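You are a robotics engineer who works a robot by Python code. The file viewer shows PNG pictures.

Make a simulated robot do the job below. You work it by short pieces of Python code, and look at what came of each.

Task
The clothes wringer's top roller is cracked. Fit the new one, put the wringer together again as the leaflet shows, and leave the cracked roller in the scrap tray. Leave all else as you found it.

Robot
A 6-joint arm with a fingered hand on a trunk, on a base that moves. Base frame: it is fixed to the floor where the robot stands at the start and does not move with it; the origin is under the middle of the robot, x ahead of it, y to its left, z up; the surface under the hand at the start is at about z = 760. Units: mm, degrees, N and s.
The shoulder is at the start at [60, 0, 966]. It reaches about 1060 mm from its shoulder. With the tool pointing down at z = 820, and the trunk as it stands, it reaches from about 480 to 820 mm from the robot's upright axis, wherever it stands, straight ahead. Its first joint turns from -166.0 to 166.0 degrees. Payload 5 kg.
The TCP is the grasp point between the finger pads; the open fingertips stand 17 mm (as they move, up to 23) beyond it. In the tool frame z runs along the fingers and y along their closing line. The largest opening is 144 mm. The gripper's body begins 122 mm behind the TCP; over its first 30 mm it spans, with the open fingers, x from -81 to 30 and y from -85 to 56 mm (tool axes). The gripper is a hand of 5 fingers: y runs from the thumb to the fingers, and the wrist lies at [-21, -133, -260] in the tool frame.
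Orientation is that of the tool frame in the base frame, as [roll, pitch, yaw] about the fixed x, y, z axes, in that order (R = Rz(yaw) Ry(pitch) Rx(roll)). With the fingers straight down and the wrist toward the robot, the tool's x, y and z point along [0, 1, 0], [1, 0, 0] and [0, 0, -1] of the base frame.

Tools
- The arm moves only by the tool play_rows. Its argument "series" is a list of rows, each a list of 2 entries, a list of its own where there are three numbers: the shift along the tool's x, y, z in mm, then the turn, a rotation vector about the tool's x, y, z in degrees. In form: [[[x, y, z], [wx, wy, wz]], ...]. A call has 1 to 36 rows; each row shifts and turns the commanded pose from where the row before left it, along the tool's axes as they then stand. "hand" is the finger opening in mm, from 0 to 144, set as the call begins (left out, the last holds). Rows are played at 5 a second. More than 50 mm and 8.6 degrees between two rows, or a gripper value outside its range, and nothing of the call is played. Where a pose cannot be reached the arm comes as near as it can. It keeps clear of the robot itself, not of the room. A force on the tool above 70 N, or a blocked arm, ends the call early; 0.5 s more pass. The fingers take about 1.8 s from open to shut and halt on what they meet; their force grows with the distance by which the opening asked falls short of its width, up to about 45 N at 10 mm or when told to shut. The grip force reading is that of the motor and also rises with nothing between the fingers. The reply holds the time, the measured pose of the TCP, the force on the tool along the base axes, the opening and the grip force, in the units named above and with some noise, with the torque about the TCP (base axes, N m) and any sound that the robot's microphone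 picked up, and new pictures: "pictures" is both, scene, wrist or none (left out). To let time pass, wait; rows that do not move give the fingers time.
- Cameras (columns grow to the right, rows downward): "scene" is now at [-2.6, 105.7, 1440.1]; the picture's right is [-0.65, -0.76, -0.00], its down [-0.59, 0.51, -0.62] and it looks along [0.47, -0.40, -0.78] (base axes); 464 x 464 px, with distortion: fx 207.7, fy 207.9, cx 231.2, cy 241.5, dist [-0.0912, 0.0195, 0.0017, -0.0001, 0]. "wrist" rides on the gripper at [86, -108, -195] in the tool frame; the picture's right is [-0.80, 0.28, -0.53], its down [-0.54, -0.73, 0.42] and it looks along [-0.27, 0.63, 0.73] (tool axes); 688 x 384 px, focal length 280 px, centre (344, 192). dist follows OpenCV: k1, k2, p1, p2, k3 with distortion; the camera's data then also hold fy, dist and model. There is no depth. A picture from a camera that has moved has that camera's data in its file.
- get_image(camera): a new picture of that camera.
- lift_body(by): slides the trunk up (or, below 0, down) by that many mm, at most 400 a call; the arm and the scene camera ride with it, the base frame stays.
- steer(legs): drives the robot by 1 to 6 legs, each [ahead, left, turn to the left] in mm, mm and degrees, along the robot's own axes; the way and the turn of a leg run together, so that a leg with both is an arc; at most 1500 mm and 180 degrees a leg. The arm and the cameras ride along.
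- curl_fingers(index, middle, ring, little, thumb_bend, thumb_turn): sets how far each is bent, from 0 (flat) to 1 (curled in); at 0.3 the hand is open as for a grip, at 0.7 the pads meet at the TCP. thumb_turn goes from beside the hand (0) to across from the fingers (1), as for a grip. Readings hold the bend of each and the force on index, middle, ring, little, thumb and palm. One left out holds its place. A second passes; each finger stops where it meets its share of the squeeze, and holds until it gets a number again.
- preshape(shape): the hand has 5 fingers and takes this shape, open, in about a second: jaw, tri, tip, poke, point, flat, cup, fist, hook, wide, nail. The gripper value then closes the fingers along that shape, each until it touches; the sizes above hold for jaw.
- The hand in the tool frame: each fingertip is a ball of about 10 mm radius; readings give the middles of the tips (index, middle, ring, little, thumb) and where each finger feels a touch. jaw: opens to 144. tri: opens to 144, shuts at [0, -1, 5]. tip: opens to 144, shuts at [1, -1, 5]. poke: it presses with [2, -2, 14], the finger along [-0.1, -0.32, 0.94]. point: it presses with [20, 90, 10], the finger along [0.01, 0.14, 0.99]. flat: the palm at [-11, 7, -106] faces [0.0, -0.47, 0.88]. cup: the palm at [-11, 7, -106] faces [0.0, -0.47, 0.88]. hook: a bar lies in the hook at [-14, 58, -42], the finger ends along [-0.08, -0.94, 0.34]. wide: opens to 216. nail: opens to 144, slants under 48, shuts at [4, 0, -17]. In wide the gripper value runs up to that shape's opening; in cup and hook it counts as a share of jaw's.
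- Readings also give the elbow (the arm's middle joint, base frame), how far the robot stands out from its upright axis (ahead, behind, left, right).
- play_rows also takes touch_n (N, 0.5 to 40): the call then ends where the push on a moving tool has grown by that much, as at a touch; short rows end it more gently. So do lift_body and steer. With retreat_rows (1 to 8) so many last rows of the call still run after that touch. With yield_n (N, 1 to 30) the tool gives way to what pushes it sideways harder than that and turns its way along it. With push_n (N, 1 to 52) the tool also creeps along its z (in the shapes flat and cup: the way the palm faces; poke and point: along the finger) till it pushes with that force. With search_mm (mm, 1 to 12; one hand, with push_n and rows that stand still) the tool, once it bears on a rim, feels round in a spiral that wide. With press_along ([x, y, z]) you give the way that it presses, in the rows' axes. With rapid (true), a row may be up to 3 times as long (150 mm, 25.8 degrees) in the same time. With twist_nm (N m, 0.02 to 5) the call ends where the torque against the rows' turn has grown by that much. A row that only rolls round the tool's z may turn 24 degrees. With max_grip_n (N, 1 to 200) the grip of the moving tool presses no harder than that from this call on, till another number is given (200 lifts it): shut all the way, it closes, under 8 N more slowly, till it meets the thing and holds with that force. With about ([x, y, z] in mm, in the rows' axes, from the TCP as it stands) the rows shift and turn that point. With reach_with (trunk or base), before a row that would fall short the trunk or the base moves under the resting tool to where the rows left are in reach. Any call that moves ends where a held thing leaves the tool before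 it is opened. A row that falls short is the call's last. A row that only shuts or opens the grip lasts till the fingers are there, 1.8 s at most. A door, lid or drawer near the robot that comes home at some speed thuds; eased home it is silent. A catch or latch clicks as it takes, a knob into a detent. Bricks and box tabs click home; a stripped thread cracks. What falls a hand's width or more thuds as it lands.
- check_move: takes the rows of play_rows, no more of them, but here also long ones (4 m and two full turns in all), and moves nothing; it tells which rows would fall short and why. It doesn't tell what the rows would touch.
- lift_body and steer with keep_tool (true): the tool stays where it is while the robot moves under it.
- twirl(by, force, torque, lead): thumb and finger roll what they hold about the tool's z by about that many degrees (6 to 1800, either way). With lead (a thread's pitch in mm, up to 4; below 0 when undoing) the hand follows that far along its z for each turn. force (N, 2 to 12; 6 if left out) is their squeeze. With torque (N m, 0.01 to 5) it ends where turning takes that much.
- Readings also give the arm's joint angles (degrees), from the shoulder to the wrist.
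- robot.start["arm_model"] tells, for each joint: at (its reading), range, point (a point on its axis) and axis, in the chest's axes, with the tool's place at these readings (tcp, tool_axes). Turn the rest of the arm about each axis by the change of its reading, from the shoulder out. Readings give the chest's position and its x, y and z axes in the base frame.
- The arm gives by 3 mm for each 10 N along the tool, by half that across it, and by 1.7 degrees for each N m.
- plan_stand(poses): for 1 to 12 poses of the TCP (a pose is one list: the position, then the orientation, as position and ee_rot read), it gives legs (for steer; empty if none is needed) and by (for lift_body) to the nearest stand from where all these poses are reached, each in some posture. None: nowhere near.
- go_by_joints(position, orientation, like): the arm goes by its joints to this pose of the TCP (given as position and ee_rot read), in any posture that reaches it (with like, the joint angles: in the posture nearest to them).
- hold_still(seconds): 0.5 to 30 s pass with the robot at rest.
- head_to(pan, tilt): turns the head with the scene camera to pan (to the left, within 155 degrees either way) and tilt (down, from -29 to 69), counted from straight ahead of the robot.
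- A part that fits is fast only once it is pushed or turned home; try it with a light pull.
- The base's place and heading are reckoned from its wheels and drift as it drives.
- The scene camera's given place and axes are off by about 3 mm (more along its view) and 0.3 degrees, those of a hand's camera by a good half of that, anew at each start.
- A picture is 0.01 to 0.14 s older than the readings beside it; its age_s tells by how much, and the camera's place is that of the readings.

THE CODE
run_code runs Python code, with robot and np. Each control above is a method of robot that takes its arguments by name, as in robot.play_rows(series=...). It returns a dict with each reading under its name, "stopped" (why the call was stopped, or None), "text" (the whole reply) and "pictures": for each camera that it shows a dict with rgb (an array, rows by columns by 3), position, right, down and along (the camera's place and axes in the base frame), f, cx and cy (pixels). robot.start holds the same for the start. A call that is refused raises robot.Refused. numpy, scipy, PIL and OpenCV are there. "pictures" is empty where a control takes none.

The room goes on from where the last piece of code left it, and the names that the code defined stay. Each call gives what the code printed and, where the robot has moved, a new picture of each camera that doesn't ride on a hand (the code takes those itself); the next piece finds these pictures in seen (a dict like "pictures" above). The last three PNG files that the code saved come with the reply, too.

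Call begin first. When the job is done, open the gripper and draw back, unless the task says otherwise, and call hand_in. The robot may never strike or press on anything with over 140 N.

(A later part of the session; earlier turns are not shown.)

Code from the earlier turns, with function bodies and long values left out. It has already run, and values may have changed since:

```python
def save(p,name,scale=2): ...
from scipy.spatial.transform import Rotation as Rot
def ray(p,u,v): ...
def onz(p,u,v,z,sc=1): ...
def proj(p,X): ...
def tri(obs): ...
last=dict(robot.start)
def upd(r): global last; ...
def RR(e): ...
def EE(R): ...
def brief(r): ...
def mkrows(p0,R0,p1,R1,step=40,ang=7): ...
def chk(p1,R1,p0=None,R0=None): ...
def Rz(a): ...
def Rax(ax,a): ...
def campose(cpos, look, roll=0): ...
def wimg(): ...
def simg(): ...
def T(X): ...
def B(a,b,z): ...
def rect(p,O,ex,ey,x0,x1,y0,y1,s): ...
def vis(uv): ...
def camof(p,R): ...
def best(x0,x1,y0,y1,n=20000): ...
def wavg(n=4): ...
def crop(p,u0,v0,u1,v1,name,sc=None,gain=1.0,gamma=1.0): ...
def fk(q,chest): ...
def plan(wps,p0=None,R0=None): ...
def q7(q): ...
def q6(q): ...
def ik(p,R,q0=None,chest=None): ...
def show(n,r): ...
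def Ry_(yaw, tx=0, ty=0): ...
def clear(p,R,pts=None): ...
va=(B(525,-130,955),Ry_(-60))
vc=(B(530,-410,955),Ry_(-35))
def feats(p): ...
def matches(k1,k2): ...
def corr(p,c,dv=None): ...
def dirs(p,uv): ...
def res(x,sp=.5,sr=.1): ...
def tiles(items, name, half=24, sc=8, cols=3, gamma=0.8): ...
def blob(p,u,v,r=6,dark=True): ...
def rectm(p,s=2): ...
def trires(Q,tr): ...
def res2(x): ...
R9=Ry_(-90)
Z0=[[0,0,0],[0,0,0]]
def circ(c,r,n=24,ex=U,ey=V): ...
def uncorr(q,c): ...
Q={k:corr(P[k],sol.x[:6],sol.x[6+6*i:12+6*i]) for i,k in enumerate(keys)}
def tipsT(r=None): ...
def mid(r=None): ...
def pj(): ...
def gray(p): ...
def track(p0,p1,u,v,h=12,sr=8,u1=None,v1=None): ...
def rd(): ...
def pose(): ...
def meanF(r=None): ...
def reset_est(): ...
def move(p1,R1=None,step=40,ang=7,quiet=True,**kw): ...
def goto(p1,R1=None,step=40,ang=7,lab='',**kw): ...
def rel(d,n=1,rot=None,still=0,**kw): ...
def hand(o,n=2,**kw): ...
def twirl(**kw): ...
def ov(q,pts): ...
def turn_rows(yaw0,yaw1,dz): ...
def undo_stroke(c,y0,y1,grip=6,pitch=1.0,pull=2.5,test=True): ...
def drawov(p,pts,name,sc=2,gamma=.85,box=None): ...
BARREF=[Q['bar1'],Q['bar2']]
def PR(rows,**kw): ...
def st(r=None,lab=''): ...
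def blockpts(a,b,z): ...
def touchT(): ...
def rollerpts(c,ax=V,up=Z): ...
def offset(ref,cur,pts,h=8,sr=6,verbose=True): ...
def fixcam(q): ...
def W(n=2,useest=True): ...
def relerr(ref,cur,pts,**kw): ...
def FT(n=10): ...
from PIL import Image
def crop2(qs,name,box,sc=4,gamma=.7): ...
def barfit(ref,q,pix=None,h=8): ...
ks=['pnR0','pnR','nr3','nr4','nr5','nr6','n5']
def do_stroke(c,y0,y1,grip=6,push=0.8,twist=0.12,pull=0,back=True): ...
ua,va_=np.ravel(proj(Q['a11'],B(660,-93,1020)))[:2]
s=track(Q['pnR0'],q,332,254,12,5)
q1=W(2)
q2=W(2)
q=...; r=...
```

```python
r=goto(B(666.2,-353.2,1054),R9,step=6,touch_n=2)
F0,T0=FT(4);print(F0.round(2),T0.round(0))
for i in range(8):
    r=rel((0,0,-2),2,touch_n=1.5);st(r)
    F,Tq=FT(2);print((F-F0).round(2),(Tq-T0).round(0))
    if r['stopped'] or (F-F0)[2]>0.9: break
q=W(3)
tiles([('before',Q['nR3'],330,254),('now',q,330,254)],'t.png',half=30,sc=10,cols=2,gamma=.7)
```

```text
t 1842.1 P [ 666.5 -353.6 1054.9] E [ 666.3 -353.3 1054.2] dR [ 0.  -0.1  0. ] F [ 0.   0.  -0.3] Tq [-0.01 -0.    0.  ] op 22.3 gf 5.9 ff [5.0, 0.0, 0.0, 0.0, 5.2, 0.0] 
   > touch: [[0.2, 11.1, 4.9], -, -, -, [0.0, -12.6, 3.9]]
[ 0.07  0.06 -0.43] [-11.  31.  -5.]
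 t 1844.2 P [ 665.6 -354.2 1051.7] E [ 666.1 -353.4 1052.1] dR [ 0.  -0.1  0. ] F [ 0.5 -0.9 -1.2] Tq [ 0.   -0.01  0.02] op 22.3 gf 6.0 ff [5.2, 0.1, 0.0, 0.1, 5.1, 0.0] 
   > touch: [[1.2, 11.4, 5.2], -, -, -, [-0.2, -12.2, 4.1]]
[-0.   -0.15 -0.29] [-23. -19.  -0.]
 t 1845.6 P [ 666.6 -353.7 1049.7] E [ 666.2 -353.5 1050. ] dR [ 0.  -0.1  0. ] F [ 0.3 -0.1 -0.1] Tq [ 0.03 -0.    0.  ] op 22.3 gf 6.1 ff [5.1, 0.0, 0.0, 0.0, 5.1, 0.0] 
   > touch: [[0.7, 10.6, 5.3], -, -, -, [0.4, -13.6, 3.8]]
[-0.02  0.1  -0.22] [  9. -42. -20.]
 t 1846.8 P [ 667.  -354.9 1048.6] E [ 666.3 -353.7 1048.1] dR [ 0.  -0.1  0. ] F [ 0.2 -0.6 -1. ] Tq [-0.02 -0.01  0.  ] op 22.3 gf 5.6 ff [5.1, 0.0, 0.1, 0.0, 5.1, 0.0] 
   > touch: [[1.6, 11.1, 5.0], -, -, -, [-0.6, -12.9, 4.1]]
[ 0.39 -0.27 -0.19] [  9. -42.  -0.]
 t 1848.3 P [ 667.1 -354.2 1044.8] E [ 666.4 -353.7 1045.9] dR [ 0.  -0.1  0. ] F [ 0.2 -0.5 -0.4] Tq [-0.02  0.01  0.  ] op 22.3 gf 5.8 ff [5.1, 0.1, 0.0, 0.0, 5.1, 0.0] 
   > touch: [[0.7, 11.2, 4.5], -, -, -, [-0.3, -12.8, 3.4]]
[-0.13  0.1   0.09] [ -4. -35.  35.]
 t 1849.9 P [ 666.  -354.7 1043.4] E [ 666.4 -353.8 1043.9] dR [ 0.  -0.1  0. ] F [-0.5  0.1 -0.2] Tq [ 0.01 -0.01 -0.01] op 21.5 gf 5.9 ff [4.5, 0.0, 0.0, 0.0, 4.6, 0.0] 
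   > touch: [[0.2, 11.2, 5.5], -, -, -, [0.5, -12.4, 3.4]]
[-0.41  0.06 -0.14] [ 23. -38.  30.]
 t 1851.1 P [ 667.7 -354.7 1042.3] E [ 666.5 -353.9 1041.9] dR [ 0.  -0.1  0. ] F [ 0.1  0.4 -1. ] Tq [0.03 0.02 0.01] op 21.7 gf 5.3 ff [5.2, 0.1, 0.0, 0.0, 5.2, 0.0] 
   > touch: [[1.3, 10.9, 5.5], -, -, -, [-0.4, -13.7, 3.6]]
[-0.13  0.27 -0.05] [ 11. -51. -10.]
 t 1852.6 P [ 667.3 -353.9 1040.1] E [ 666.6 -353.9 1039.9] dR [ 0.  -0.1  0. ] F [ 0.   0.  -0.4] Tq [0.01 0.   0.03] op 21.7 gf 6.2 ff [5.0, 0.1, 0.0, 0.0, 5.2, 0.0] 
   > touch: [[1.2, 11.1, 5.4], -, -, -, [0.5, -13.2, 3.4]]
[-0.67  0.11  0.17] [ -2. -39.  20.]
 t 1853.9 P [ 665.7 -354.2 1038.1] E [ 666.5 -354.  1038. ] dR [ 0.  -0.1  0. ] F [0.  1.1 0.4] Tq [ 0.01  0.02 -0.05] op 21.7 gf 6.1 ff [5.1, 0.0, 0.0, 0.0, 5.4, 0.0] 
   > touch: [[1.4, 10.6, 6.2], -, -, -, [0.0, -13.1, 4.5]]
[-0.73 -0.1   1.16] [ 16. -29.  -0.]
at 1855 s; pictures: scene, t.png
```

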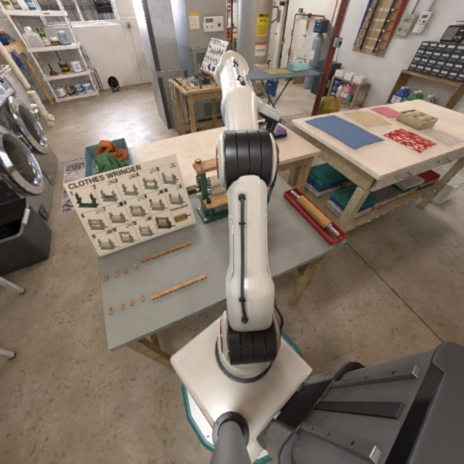

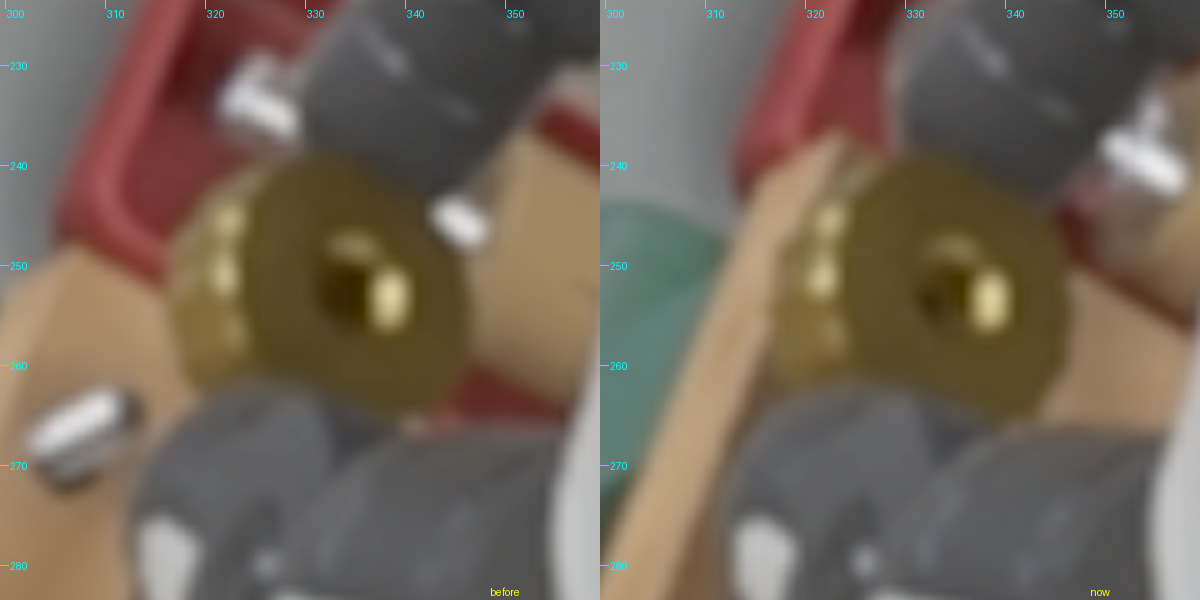

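```python
hand(0,2,max_grip_n=2);r=hand(36,1);st(r)
cR=np.array([666.8,-353.4,1038.0])
r=goto(B(*cR),R9)
qa=W(2)
r=PR(turn_rows(-90,25,0));r=goto(B(*cR),Ry_(25))
qb=W(2)
for i in range(4):
    s,yw=do_stroke(cR,25,-90,pull=2 if i==3 else 0)
    if s: break
    cR[2]-=0.32
if not s: goto(B(*cR),Ry_(25))
qc=W(2)
tiles([('-90',qa,333,254),('25',qb,333,254),('now',qc,333,254)],'t.png',half=26,sc=9,cols=3,gamma=.7)
```

```text
t 1857.7 P [ 666.  -354.3 1037.7] E [ 666.5 -354.  1038. ] dR [ 0.  -0.1  0. ] F [-0.  -0.2  0.4] Tq [-0.01 -0.    0.  ] op 34.7 gf 0.1 ff [0.1, 0.0, 0.0, 0.0, 0.0, 0.0] 
 t 1858.2 P [ 666.4 -352.5 1037.9] E [ 666.8 -353.3 1038. ] dR [ 0.  -0.1  0. ] F [0.  1.5 0.3] Tq [-0.01 -0.01  0.02] op 34.8 gf 0.1 ff [0.0, 0.0, 0.0, 0.0, 0.0, 0.0] 
 t 1862.1 P [ 666.8 -353.6 1037.4] E [ 666.8 -353.4 1037.9] dR [  0.2   0.  115.1] F [0.8 0.  0. ] Tq [-0.02  0.03 -0.01] op 34.8 gf 0.0 ff [0.0, 0.1, 0.0, 0.1, 0.1, 0.1] 
op 19.8 F0 [2.2 0.8 0. ] F1 [-0.4 -0.3 -0. ] Tz 13 yaw -90 z 1036.9 ff [2.8, 0.1, 0.1, 0.0, 2.4, 0.0] stop None
op 21.9 F0 [0.  1.1 0.2] F1 [-2.   0.   0.2] Tz 17 yaw -90 z 1035.7 ff [4.3, 0.1, 0.0, 0.1, 4.6, 0.0] stop None
op 22.9 F0 [1.5 0.7 0.2] F1 [-0.7 -0.8  0.4] Tz 33 yaw -90 z 1036.4 ff [5.1, 0.0, 0.0, 0.0, 4.4, 0.0] stop None
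op 20.9 F0 [3.1 1.3 0.7] F1 [-0.8 -0.3  0.9] Tz 13 yaw -90 z 1034.8 ff [5.3, 0.0, 0.0, 0.0, 5.1, 0.0] stop None pull [-1.2  0.4 -2.2]
 t 1909.5 P [ 667.8 -352.8 1036.9] E [ 667.1 -353.2 1036.8] dR [ -0.1   0.2 114.9] F [-0.3 -0.3  0.4] Tq [-0.03 -0.02  0.01] op 37.6 gf 0.1 ff [0.1, 0.1, 0.1, 0.0, 0.0, 0.1]
at 1910 s; pictures: scene, t.png
```

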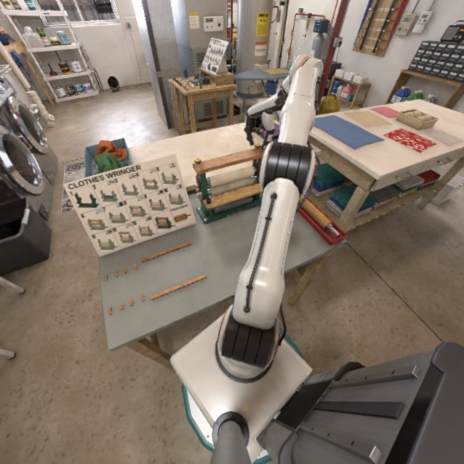

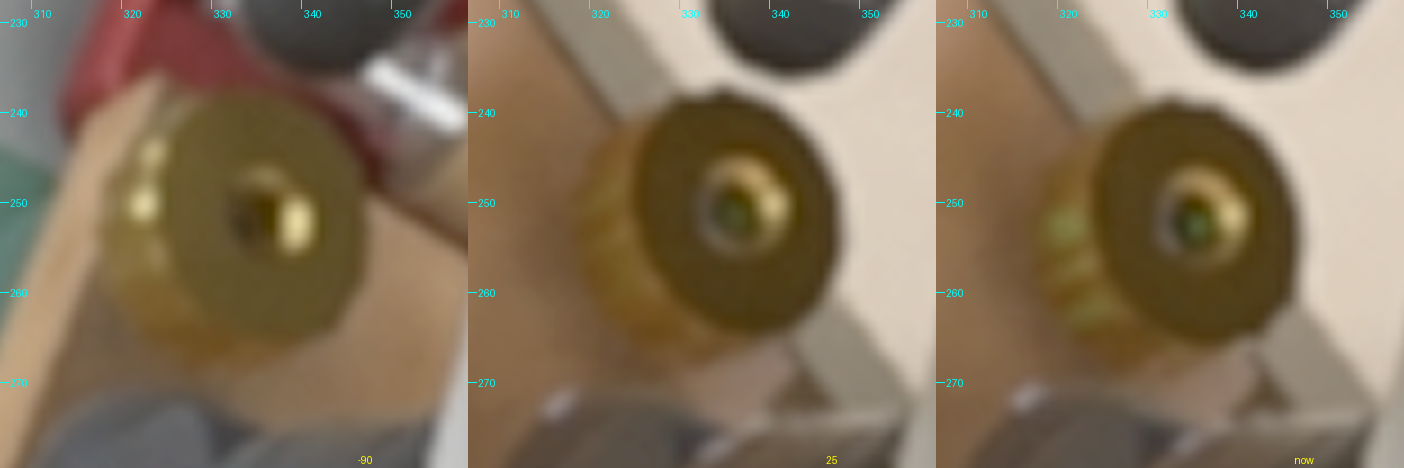

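```python
cR[:2]+=[0.2,0.1]
for i in range(12):
    s,yw=do_stroke(cR,25,-90,push=0,twist=0.09)
    if s: break
    cR[2]=max(cR[2]-0.32,1036.0)
if not s: goto(B(*cR),Ry_(25))
qe=W(2)
tiles([('before',qc,333,254),('now',qe,333,254),('n5',Q['n5'],333,254)],'t.png',half=26,sc=9,cols=3,gamma=.7)
```

```text
op 21.6 F0 [0.4 1.3 0.3] F1 [-0.9 -1.6 -0.1] Tz 30 yaw -90 z 1036.5 ff [6.0, 0.1, 0.0, 0.0, 4.7, 0.1] stop None
op 20.7 F0 [ 0.5 -0.1 -0.2] F1 [-1.5  1.1  0.3] Tz 23 yaw -90 z 1035.7 ff [3.4, 0.0, 0.1, 0.1, 4.7, 0.1] stop None
op 19.7 F0 [ 1.1  0.9 -0.1] F1 [ 0.4 -2.7  0.2] Tz 23 yaw -90 z 1035.6 ff [6.8, 0.1, 0.0, 0.0, 4.3, 0.1] stop None
op 21.0 F0 [-0.3 -0.4  0. ] F1 [-0.2 -1.   0.4] Tz 17 yaw -90 z 1036.8 ff [3.4, 0.1, 0.0, 0.0, 2.2, 0.1] stop None
op 18.7 F0 [ 2.1 -0.4 -0.1] F1 [-2.4 -1.1  0.1] Tz 53 yaw -90 z 1036.2 ff [5.6, 0.1, 0.1, 0.0, 4.3, 0.0] stop None
op 21.5 F0 [ 0.2 -0.4  0.1] F1 [-0.9 -1.8  0.5] Tz 30 yaw -90 z 1035.0 ff [6.6, 0.0, 0.0, 0.1, 5.0, 0.0] stop None
op 25.1 F0 [ 0.  -0.5 -0.2] F1 [-2.2  2.1 -0.1] Tz 13 yaw -90 z 1036.7 ff [3.4, 0.0, 0.0, 0.0, 5.7, 0.0] stop None
op 21.6 F0 [ 1.2 -0.  -0.1] F1 [ 0.8 -1.3 -0. ] Tz 27 yaw -90 z 1035.5 ff [4.9, 0.0, 0.0, 0.0, 3.5, 0.1] stop None
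op 19.0 F0 [0.6 0.6 0. ] F1 [-1.1 -1.7  0.2] Tz 17 yaw -90 z 1035.1 ff [7.0, 0.0, 0.0, 0.0, 6.0, 0.1] stop None
op 17.8 F0 [1.9 0.7 0. ] F1 [-0.7 -1.  -0.1] Tz 93 yaw -90 z 1035.4 ff [6.0, 0.0, 0.1, 0.1, 5.3, 0.0] stop None
op 19.5 F0 [-0.5 -0.5  0. ] F1 [ 1.  -1.2  0.7] Tz 67 yaw -90 z 1035.8 ff [6.9, 0.0, 0.0, 0.0, 5.4, 0.0] stop None
op 19.2 F0 [ 0.2 -0.3  1. ] F1 [ 1.3 -1.5  0.6] Tz 57 yaw -90 z 1035.2 ff [6.4, 0.1, 0.0, 0.0, 4.5, 0.1] stop None
 t 2037.0 P [ 666.8 -353.8 1036.6] E [ 666.9 -353.4 1036.1] dR [  0.3  -0.2 115.4] F [-0.4  0.6  0.3] Tq [ 0.03  0.02 -0.02] op 35.6 gf 0.0 ff [0.0, 0.0, 0.0, 0.0, 0.0, 0.0]
at 2038 s; pictures: scene, t.png
```

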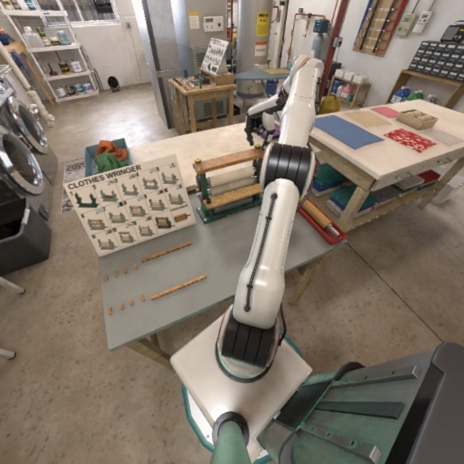

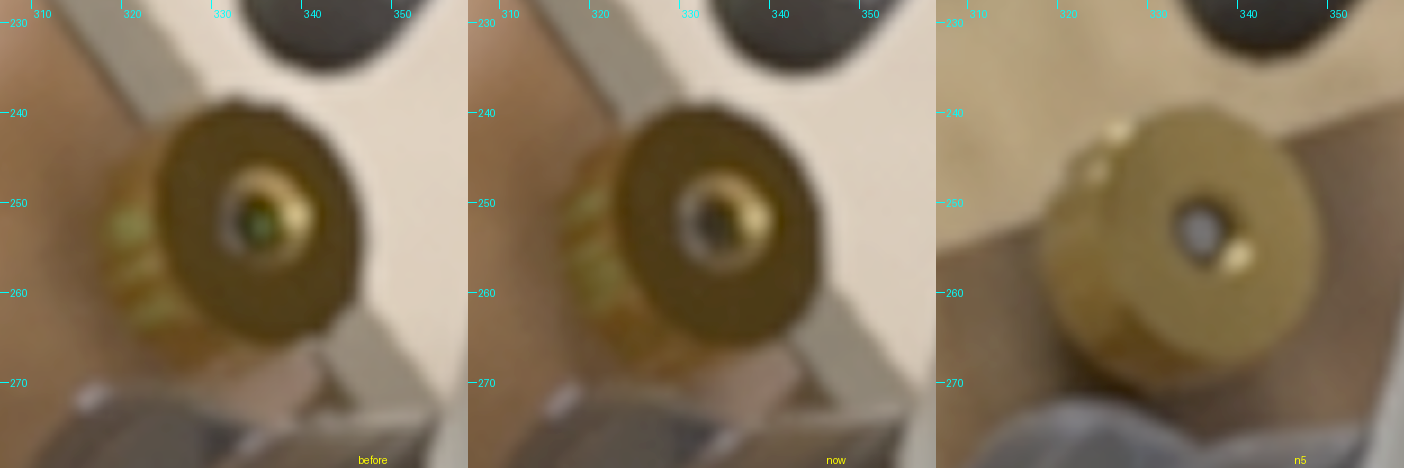

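```python
PR(turn_rows(25,0,0));goto(B(667,-353.4,1035.8),Ry_(0))
hand(0,1,max_grip_n=11);r=hand(0,3);st(r)
F,Tq=FT(4);print(F.round(1),Tq.round(0))
y=0
for i in range(12):
    r=PR(turn_rows(y,y-5,0)+[Z0]);y-=5
    F,Tq=FT(3);print(y,F.round(1),Tq.round(0),last['finger forces'],last['opening'],[np.round(t,1).tolist() for t in (last['touch'][0],last['touch'][4]) if t is not None])
    if Tq[2]>190: break
```

```text
t 2039.2 P [ 667.  -353.3 1036. ] E [ 667.  -353.4 1035.8] dR [ 0.3  0.  90.2] F [-0.1  0.2  0.9] Tq [-0.02 -0.01  0.  ] op 35.9 gf 0.1 ff [0.1, 0.0, 0.0, 0.1, 0.0, 0.1] 
 t 2042.1 P [ 668.  -354.1 1036.6] E [ 667.  -353.4 1035.8] dR [-0.2 -0.2 90.1] F [ 0.3 -1.5  0.1] Tq [-0.04 -0.01  0.01] op 19.8 gf 11.1 ff [9.8, 0.0, 0.1, 0.0, 9.6, 0.1] 
   > touch: [[0.3, 11.0, 6.7], -, -, -, [1.2, -14.3, 4.7]]
[ 0.4 -1.8  0.1] [-15. -40.  -2.]
-5 [-0.2  0.2 -0. ] [ -9. -20.  97.] [10.1, 0.1, 0.1, 0.1, 9.9, 0.1] 20.1 [[0.4, 11.5, 5.7], [0.8, -13.6, 4.4]]
-10 [2.3 1.1 0. ] [ -2. -18. 177.] [12.8, 0.0, 0.1, 0.0, 10.5, 0.0] 19.0 [[-1.2, 10.6, 4.9], [1.1, -13.8, 4.8]]
-15 [-0.5 -1.1 -0.1] [  2.   4. 197.] [10.9, 0.0, 0.0, 0.0, 11.7, 0.0] 19.4 [[-0.6, 10.5, 5.8], [1.6, -14.2, 4.1]]
at 2048 s; pictures: scene
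```

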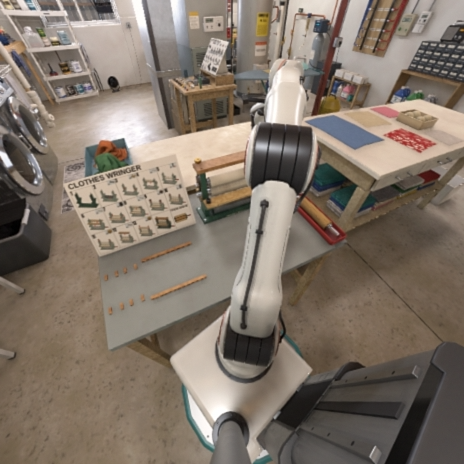

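```python
PR(turn_rows(-15,-9,0));hand(0,2,max_grip_n=3);r=hand(38,1);st(r)
r=rel((0,0,20),3,touch_n=3);st(r)
r=goto(B(667,-353,1085),Ry_(-40))
r=move(B(530,-320,1078),Ry_(-50))
r=move(B(510,-260,960),Ry_(-50));r=goto(*vc)
Q['c11']=W(3)
uc,vc_=np.ravel(proj(Q['c11'],B(660,-353,1020)))[:2]
tiles([('c',Q['c'],uc,vc_),('now',Q['c11'],uc,vc_)],'t2.png',half=44,sc=8,cols=2,gamma=.7)
r=move(B(510,-260,960),Ry_(-50))
r=move(B(530,-150,1085),Ry_(-30))
r=goto(B(666.6,-93,1085),Ry_(0))
r=goto(B(666.6,-93,1050),Ry_(0),step=10,touch_n=2.5)
q=W(2)
tiles([('now',q,328,256,proj(q,circ(B(666.6,-93,1032.8),12)))],'t.png',half=30,sc=10,cols=1,gamma=.7)
```

```text
t 2051.6 P [ 667.9 -353.2 1036.6] E [ 667.3 -353.8 1036.3] dR [-0.1  0.1 81. ] F [-0.1 -0.3 -0.5] Tq [ 0.05 -0.04  0.  ] op 37.3 gf 0.0 ff [0.0, 0.1, 0.0, 0.1, 0.0, 0.0] 
 t 2052.9 P [ 666.9 -353.2 1056.7] E [ 667.3 -353.7 1056.4] dR [-0.1  0.1 81. ] F [-0.   0.1  0.9] Tq [ 0.06 -0.04  0.  ] op 37.3 gf 0.0 ff [0.0, 0.0, 0.1, 0.0, 0.0, 0.0] 
 t 2054.2 P [ 667.  -352.4 1084.6] E [ 667.  -352.8 1084.9] dR [-0.  -0.2 49.8] F [-0.7  0.7  0.5] Tq [ 0.    0.   -0.01] op 37.3 gf 0.0 ff [0.0, 0.0, 0.0, 0.0, 0.1, 0.1] 
 t 2059.9 P [ 529.8 -410.   955.4] E [ 529.9 -410.   955.1] dR [-0.2 -0.  54.8] F [0.5 0.2 1. ] Tq [ 0.02 -0.    0.  ] op 37.3 gf 0.1 ff [0.1, 0.0, 0.0, 0.0, 0.1, 0.0] 
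 t 2065.8 P [ 666.2  -93.2 1085.7] E [ 666.5  -93.1 1085.3] dR [ 0.1 -0.1 90.1] F [-0.1 -0.2  0.3] Tq [-0.    0.01  0.01] op 37.3 gf 0.0 ff [0.0, 0.0, 0.0, 0.1, 0.0, 0.1] 
 t 2068.4 P [ 667.2  -93.  1050.2] E [ 666.8  -93.  1050.1] dR [-0.  -0.  89.6] F [ 0.1 -0.7  0.1] Tq [0.02 0.04 0.01] op 37.3 gf 0.0 ff [0.0, 0.1, 0.0, 0.0, 0.0, 0.0]
at 2069 s; pictures: scene, t2.png, t.png
```

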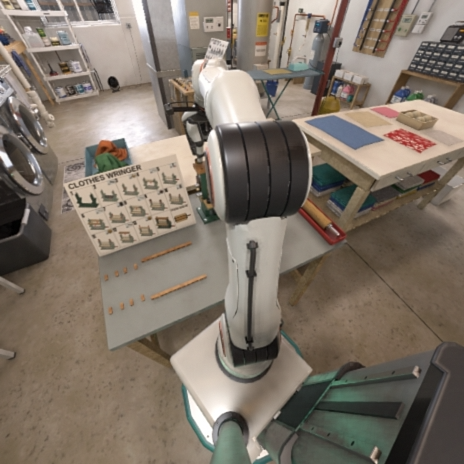

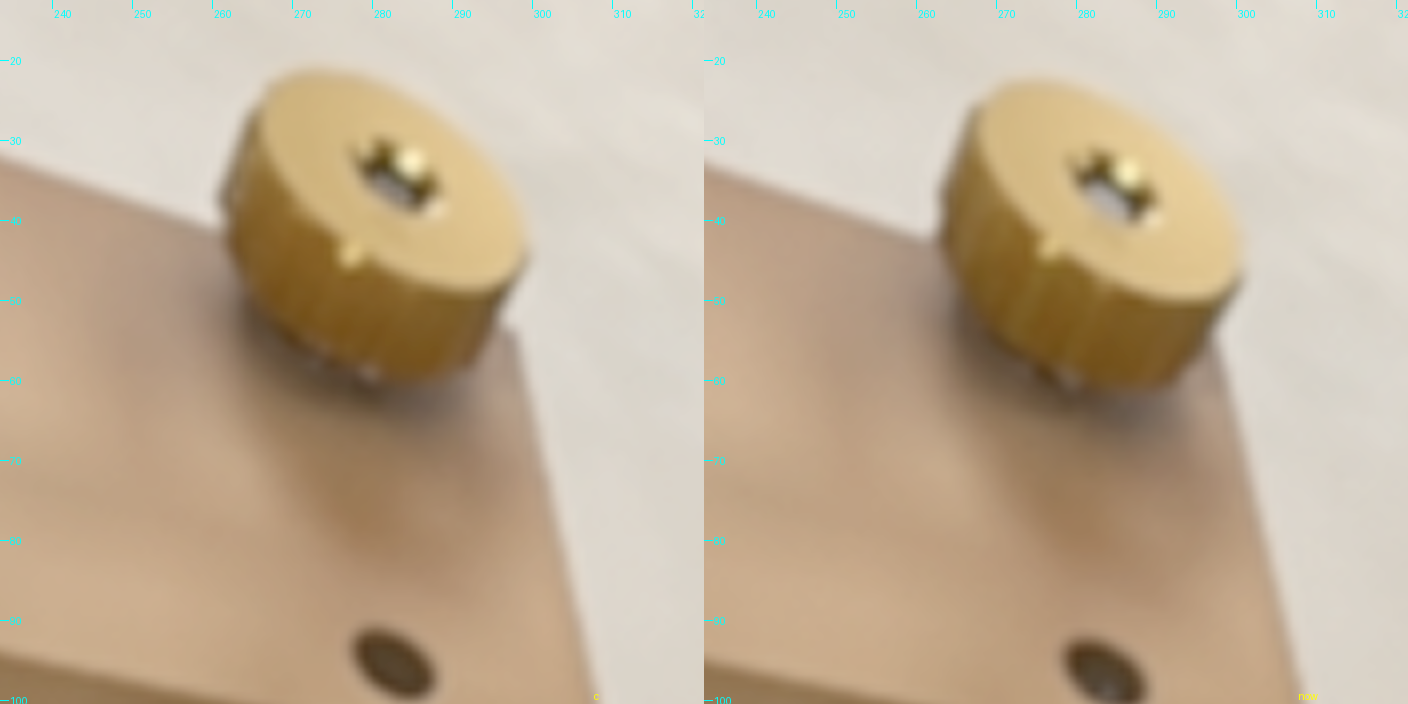

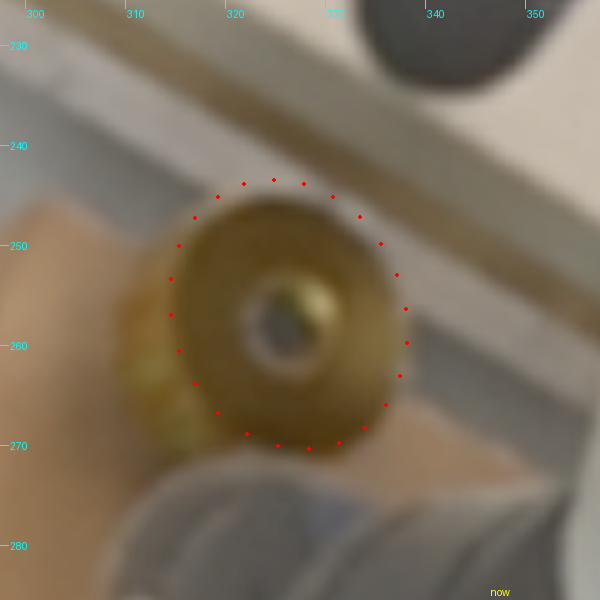

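```python
r=goto(B(666.1,-93.2,1035.8),Ry_(0),step=4,touch_n=2.5)
hand(0,1,max_grip_n=11);r=hand(0,4);st(r)
F,Tq=FT(4);print(F.round(1),Tq.round(0))
y=0
for i in range(10):
    r=PR(turn_rows(y,y-5,0)+[Z0]);y-=5
    F,Tq=FT(3);print(y,F.round(1),Tq.round(0),last['finger forces'],last['opening'],[np.round(t,1).tolist() for t in (last['touch'][0],last['touch'][4]) if t is not None])
    if Tq[2]>180: break
```

```text
t 2070.1 P [ 666.5  -94.2 1036.3] E [ 666.2  -93.4 1035.9] dR [ 0.2 -0.  89.7] F [-0.1  0.4  0.7] Tq [-0.    0.01  0.03] op 37.3 gf 0.0 ff [0.0, 0.1, 0.0, 0.1, 0.1, 0.0] 
 t 2072.6 P [ 666.6  -94.2 1036.3] E [ 666.2  -93.4 1035.9] dR [ 0.2 -0.  89.7] F [ 0.4  0.5 -0. ] Tq [0.03 0.01 0.03] op 22.6 gf 10.6 ff [9.9, 0.1, 0.1, 0.0, 10.0, 0.0] 
   > touch: [[-0.8, 12.2, 4.6], -, -, -, [0.9, -13.1, 4.9]]
[-0.1  0.3  0. ] [ 4.  4. 35.]
-5 [ 0.7  1.6 -0.1] [-8. -9. 47.] [10.9, 0.1, 0.1, 0.0, 9.9, 0.1] 23.0 [[0.1, 11.5, 5.0], [0.1, -14.2, 4.1]]
-10 [1.6 1.4 0. ] [22.  9. 80.] [10.4, 0.0, 0.0, 0.0, 8.2, 0.0] 21.8 [[0.1, 12.0, 4.6], [-1.3, -12.8, 4.2]]
-15 [ 2.1  2.2 -0.1] [-2. -4. 77.] [9.9, 0.0, 0.1, 0.1, 7.8, 0.0] 21.7 [[1.0, 12.0, 4.6], [-1.3, -13.7, 4.2]]
-20 [ 1.1  0.3 -0. ] [ -0. -24.  10.] [3.7, 0.0, 0.0, 0.0, 3.1, 0.0] 21.0 [[1.4, 11.6, 6.4], [0.0, -12.0, 4.8]]
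-25 [1.9 0.9 0. ] [-2. -4.  7.] [5.4, 0.0, 0.0, 0.1, 4.2, 0.0] 22.2 [[1.2, 12.6, 5.5], [-0.2, -11.1, 4.2]]
-30 [1.  0.3 0.2] [23. 17. 47.] [3.9, 0.1, 0.0, 0.0, 3.0, 0.1] 22.6 [[0.0, 11.4, 5.0], [0.4, -12.6, 4.1]]
-35 [ 0.8 -1.2 -0. ] [-25. -10.  67.] [9.6, 0.1, 0.0, 0.0, 8.3, 0.0] 21.5 [[0.4, 10.7, 5.3], [1.1, -12.4, 5.0]]
-40 [ 1.3 -0.5  0. ] [ -1. -11. 140.] [11.0, 0.1, 0.0, 0.0, 9.8, 0.0] 21.1 [[0.5, 11.7, 5.4], [0.6, -12.9, 5.1]]
-45 [ 1.6 -0.5  1.6] [ 18. -16. 203.] [11.9, 0.0, 0.0, 0.1, 10.7, 0.0] 19.4 [[-1.4, 12.2, 6.1], [1.1, -12.5, 5.4]]
at 2091 s; pictures: scene
```

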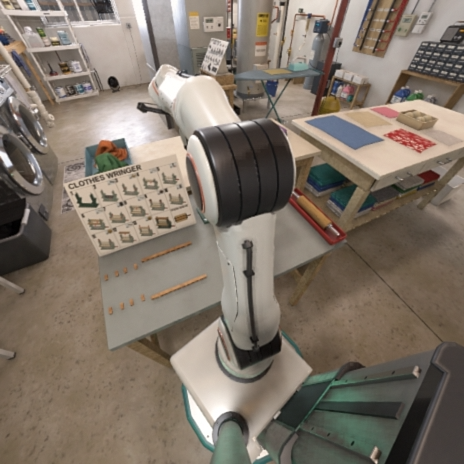

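```python
PR(turn_rows(-45,-39,0));hand(0,2,max_grip_n=3);r=hand(38,1);st(r)
r=rel((0,0,20),3,touch_n=3);st(r)
r=goto(B(666,-93,1085),Ry_(-70))
r=move(B(525,-100,1078),Ry_(-70));r=goto(*va)
Q['a12']=W(3)
ua,va_=np.ravel(proj(Q['a12'],B(660,-93,1020)))[:2]
tiles([('a (start)',Q['a'],ua,va_),('a11',Q['a11'],ua,va_),('now',Q['a12'],ua,va_)],'t2.png',half=36,sc=7,cols=3,gamma=.7)
def stack(qs,name,sc=2,gamma=.8):
    ims=[Image.fromarray((255*(q['rgb']/255.)**gamma).astype(np.uint8)).resize((688*sc,384*sc),Image.LANCZOS) for q in qs]
    out=Image.new('RGB',(688*sc,384*sc*len(ims)))
    for i,im in enumerate(ims): out.paste(im,(0,i*384*sc))
    out.save(name)
stack([Q['a'],Q['a12']],'t.png')
stack([Q['c'],Q['c11']],'t3.png')
```

```text
t 2093.7 P [ 665.9  -92.7 1036.4] E [ 666.4  -93.3 1036.1] dR [ 0.   0.1 50.7] F [ 0.2 -0.2  0. ] Tq [ 0.   -0.04 -0.01] op 39.0 gf 0.1 ff [0.0, 0.0, 0.0, 0.1, 0.0, 0.0] 
 t 2095.0 P [ 665.4  -93.8 1056.4] E [ 666.3  -93.4 1056.1] dR [ 0.1  0.  50.7] F [ 0.1 -0.2  0.3] Tq [-0.   -0.02 -0.04] op 39.3 gf 0.1 ff [0.1, 0.1, 0.0, 0.0, 0.0, 0.0] 
 t 2096.8 P [ 665.   -92.9 1085.1] E [ 665.8  -93.  1085. ] dR [-0.2 -0.  19.8] F [0.3 0.4 0.4] Tq [ 0.   -0.01 -0.01] op 39.3 gf 0.2 ff [0.0, 0.1, 0.0, 0.0, 0.0, 0.1] 
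 t 2100.3 P [ 524.  -129.8  955.8] E [ 524.7 -130.   955.2] dR [-0.   0.1 30. ] F [ 0.3  0.9 -1.1] Tq [ 0.02  0.01 -0.04] op 39.3 gf 0.1 ff [0.0, 0.0, 0.0, 0.0, 0.0, 0.0]
at 2101 s; pictures: scene, t2.png, t.png, t3.png
```

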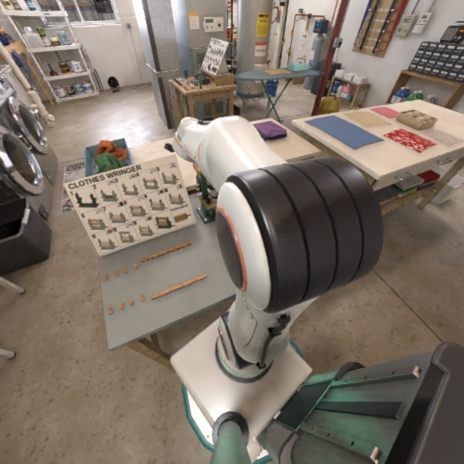

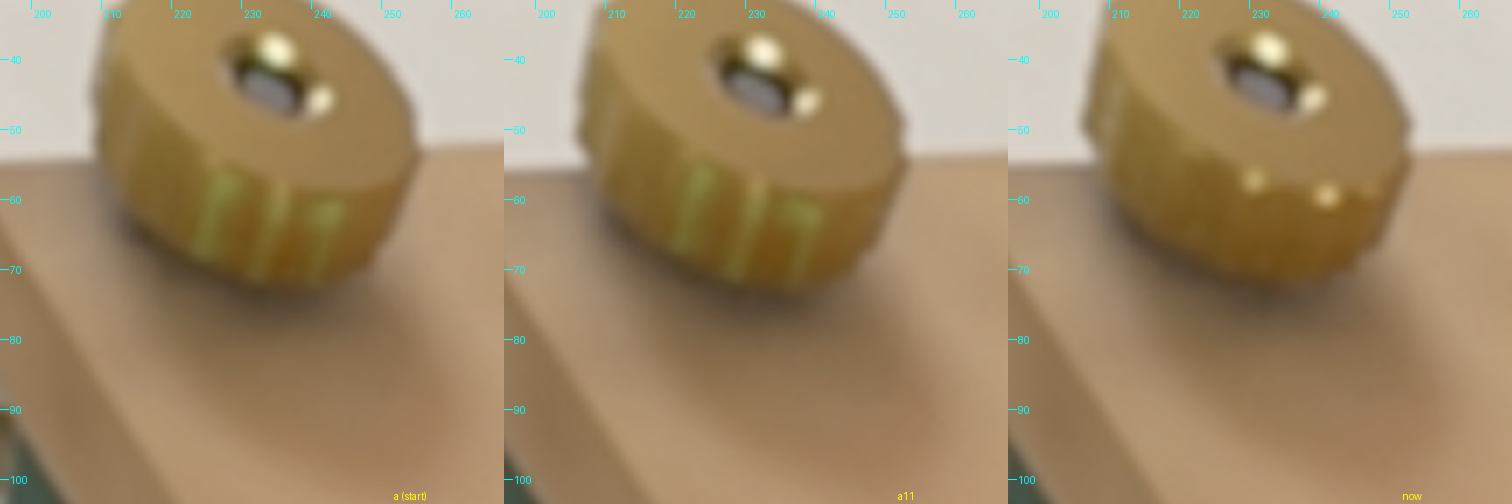

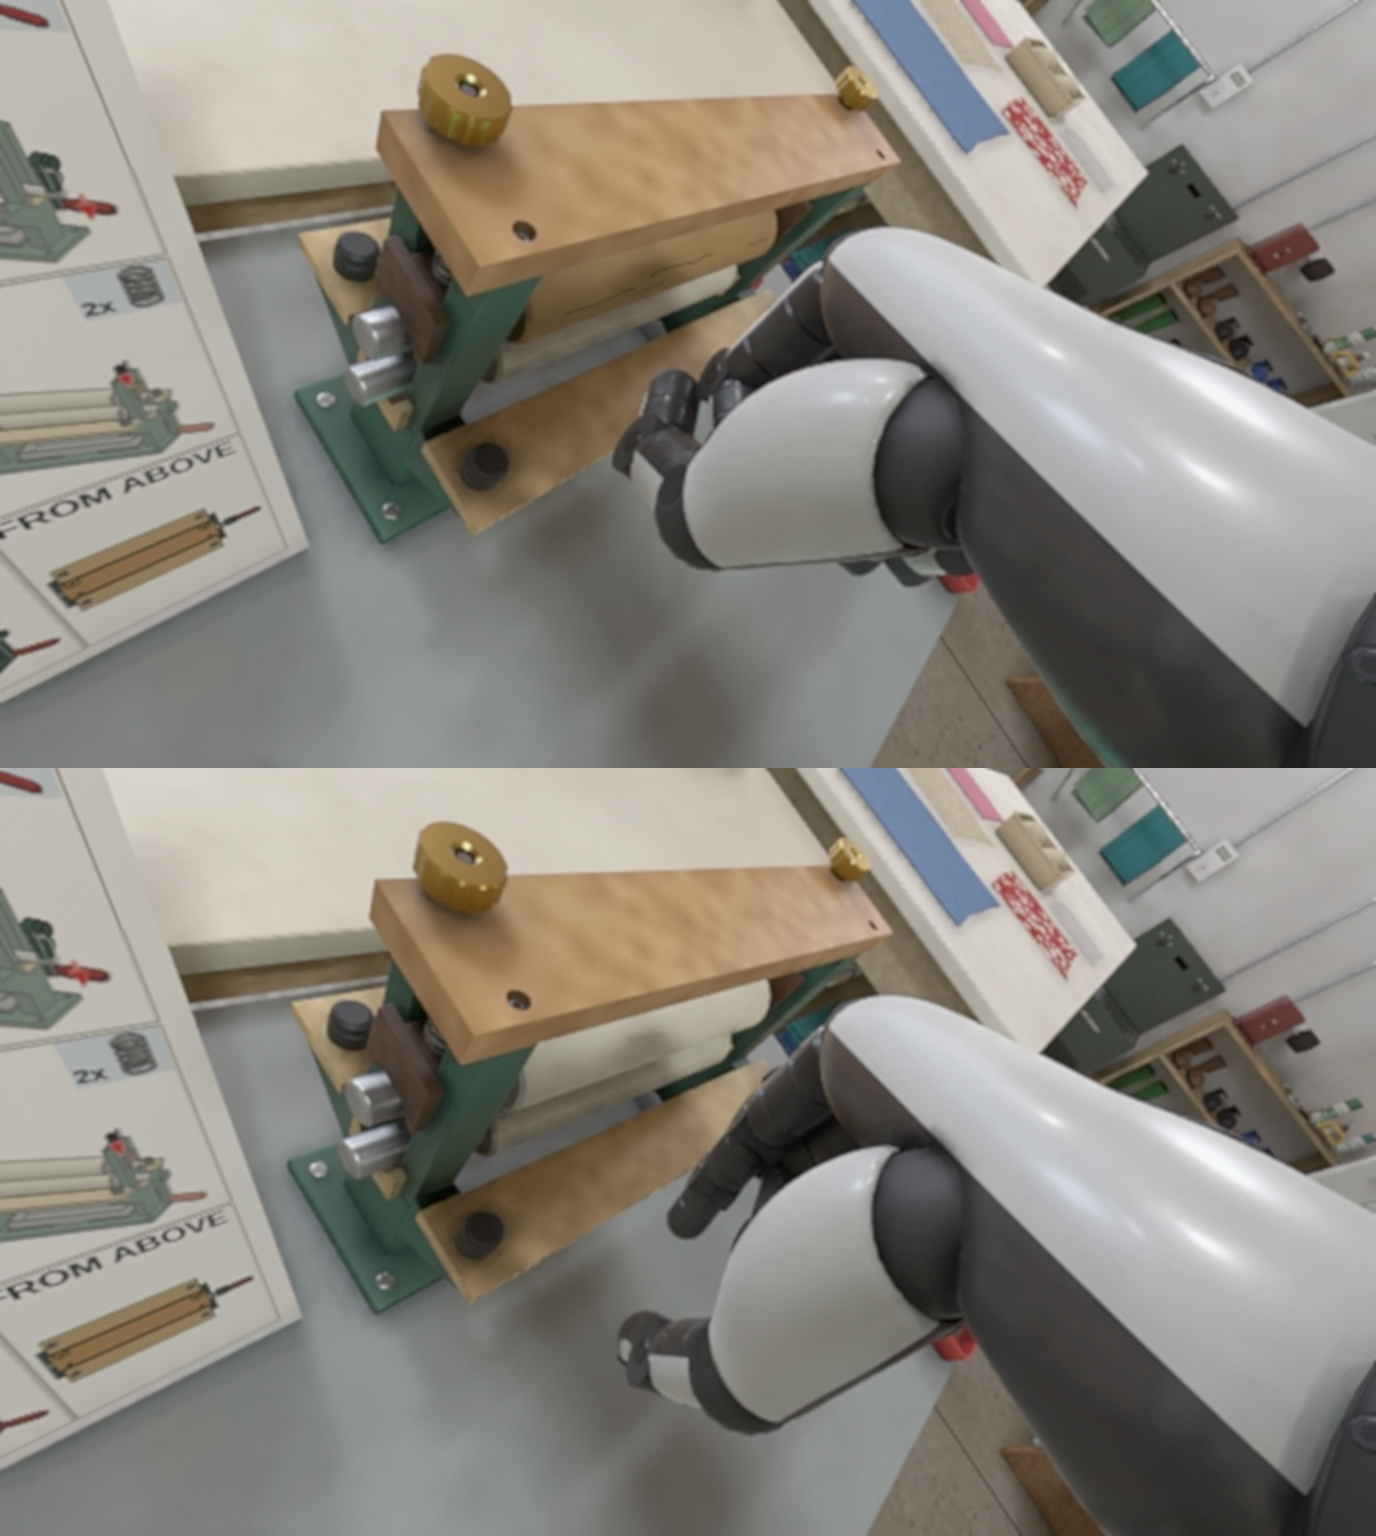

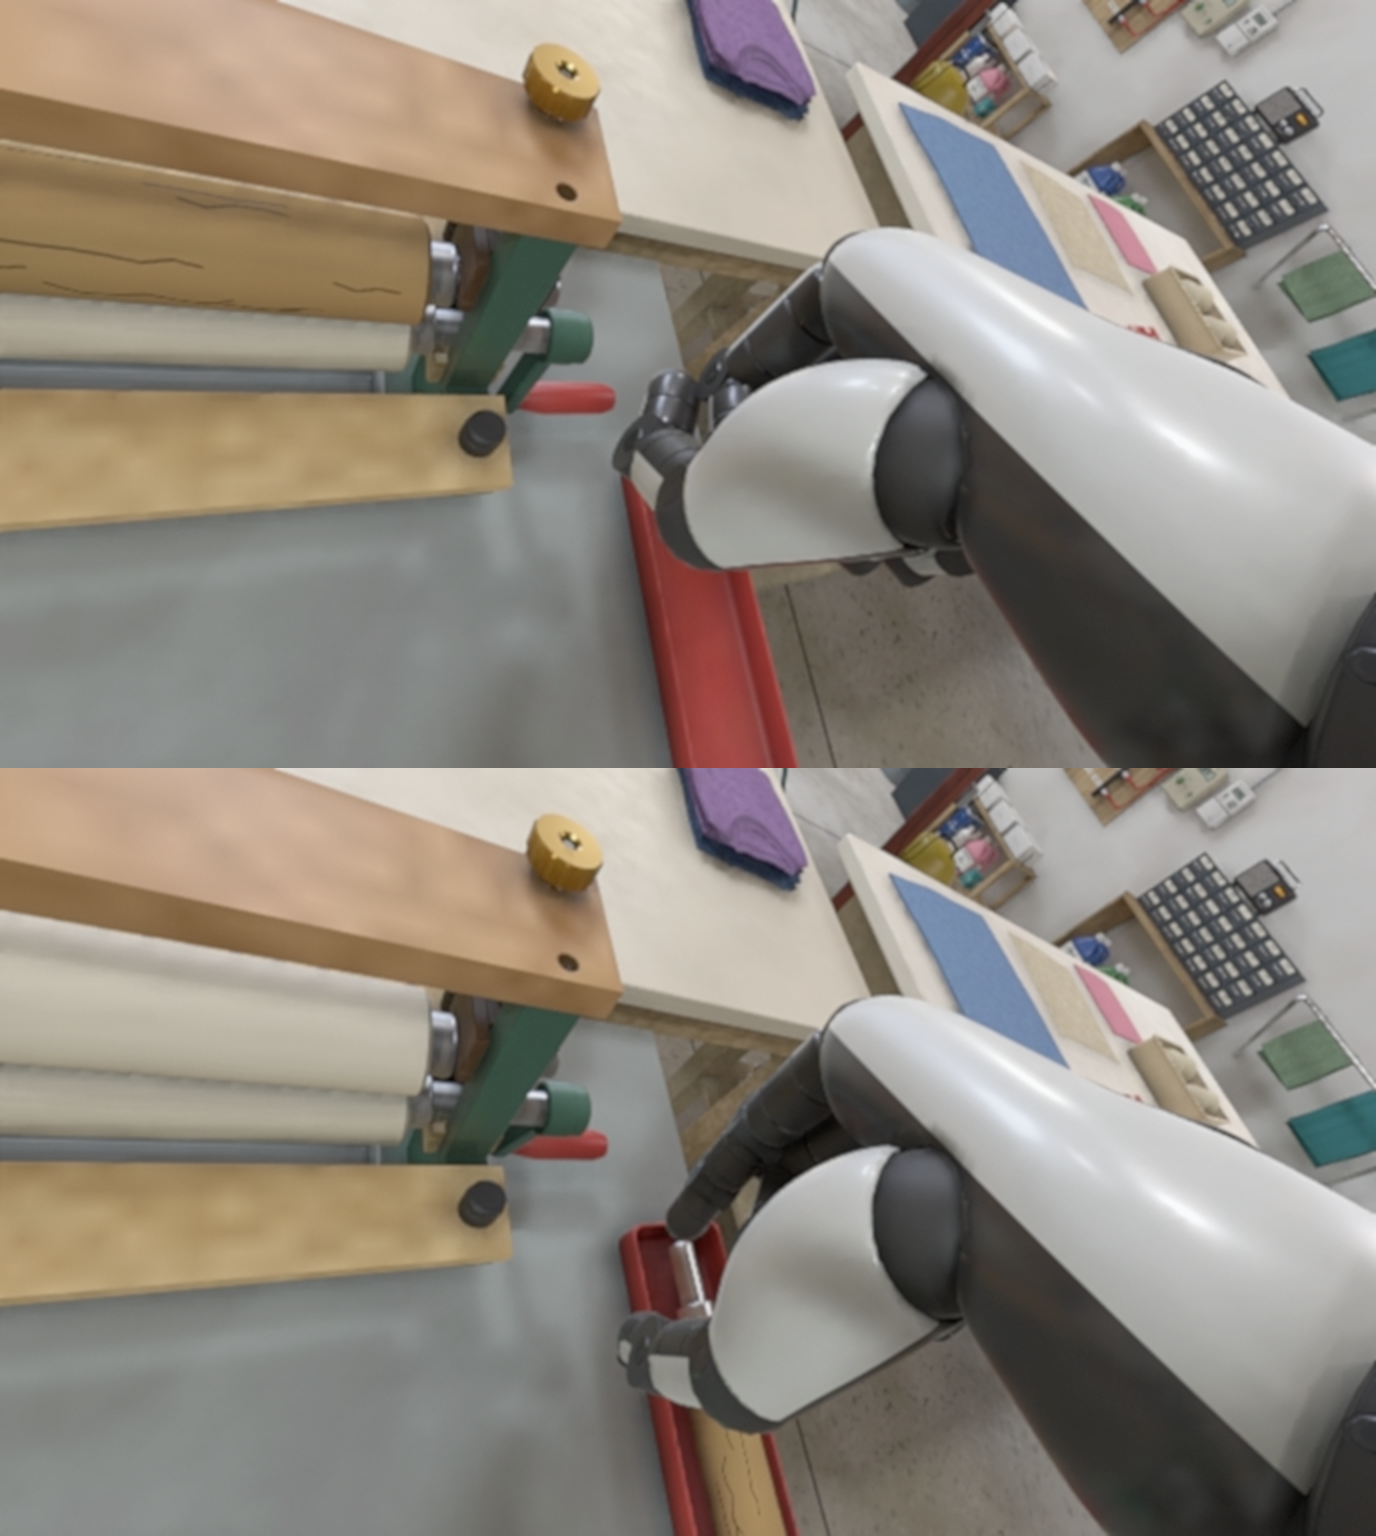

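```python
r=move(B(510,-260,960),Ry_(-50));r=goto(*vc)
Q['c12']=W(3)
print(T(Q['c']['tp']).round(1),T(Q['c12']['tp']).round(1),np.round(Rot.from_matrix(Q['c']['tR']@Q['c12']['tR'].T).as_rotvec(degrees=True),2))
ks=[k for k in Q if k[0]=='c' and (len(k)==1 or k[1:].isdigit())];print(ks)
tiles([(k,Q[k],278,185) for k in ks],'t.png',half=38,sc=4,cols=5,gamma=.7)
```

```text
t 2105.2 P [ 529.  -410.4  955.1] E [ 529.7 -410.1  955. ] dR [ 0.   0.1 55. ] F [ 0.3  0.2 -0.6] Tq [ 0.   -0.01  0.01] op 39.5 gf 0.1 ff [0.1, 0.0, 0.1, 0.1, 0.1, 0.0] 
Traceback (most recent call last):
  File "code159", line 3, in <module>
    print(T(Q['c']['tp']).round(1),T(Q['c12']['tp']).round(1),np.round(Rot.from_matrix(Q['c']['tR']@Q['c12']['tR'].T).as_rotvec(degrees=True),2))
            ~~~~~~^^^^^^
KeyError: 'tp'
at 2106 s; pictures: scene
```

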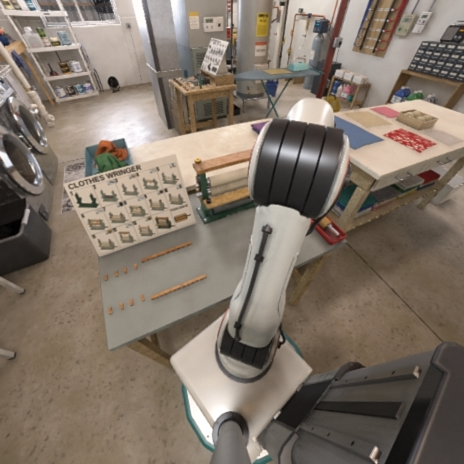

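```python
ks=[k for k in Q if k[0]=='c' and (len(k)==1 or k[1:].isdigit())];print(ks)
for k in ks: print(k,T(Q[k]['position']).round(1),T(Q[k]['along']).round(3))
tiles([(k,Q[k],278,185) for k in ks],'t.png',half=38,sc=4,cols=5,gamma=.7)
tiles([('ref0',BARREF[0],370,352),('ref5',BARREF[5],360,352),('bar7',Q['bar7'],360,352)],'t2.png',half=30,sc=7,cols=3,gamma=.7)
```

```text
['c', 'c2', 'c3', 'c4', 'c5', 'c9', 'c10', 'c11', 'c12']
c [ 489.7 -280.5 1153.6] [ 0.36 -0.57 -0.74]
c2 [ 488.8 -277.7 1151.7] [ 0.36 -0.58 -0.73]
c3 [ 489.3 -277.3 1151.5] [ 0.36 -0.58 -0.73]
c4 [ 489.3 -277.4 1151.6] [ 0.36 -0.58 -0.73]
c5 [ 489.5 -277.2 1151.5] [ 0.36 -0.58 -0.73]
c9 [ 489.8 -277.3 1151.3] [ 0.36 -0.58 -0.73]
c10 [ 489.3 -277.  1151.8] [ 0.36 -0.58 -0.73]
c11 [ 489.2 -277.1 1151.6] [ 0.36 -0.58 -0.73]
c12 [ 489.1 -277.4 1151.7] [ 0.36 -0.58 -0.73]
at 2106 s; pictures: t.png, t2.png
```

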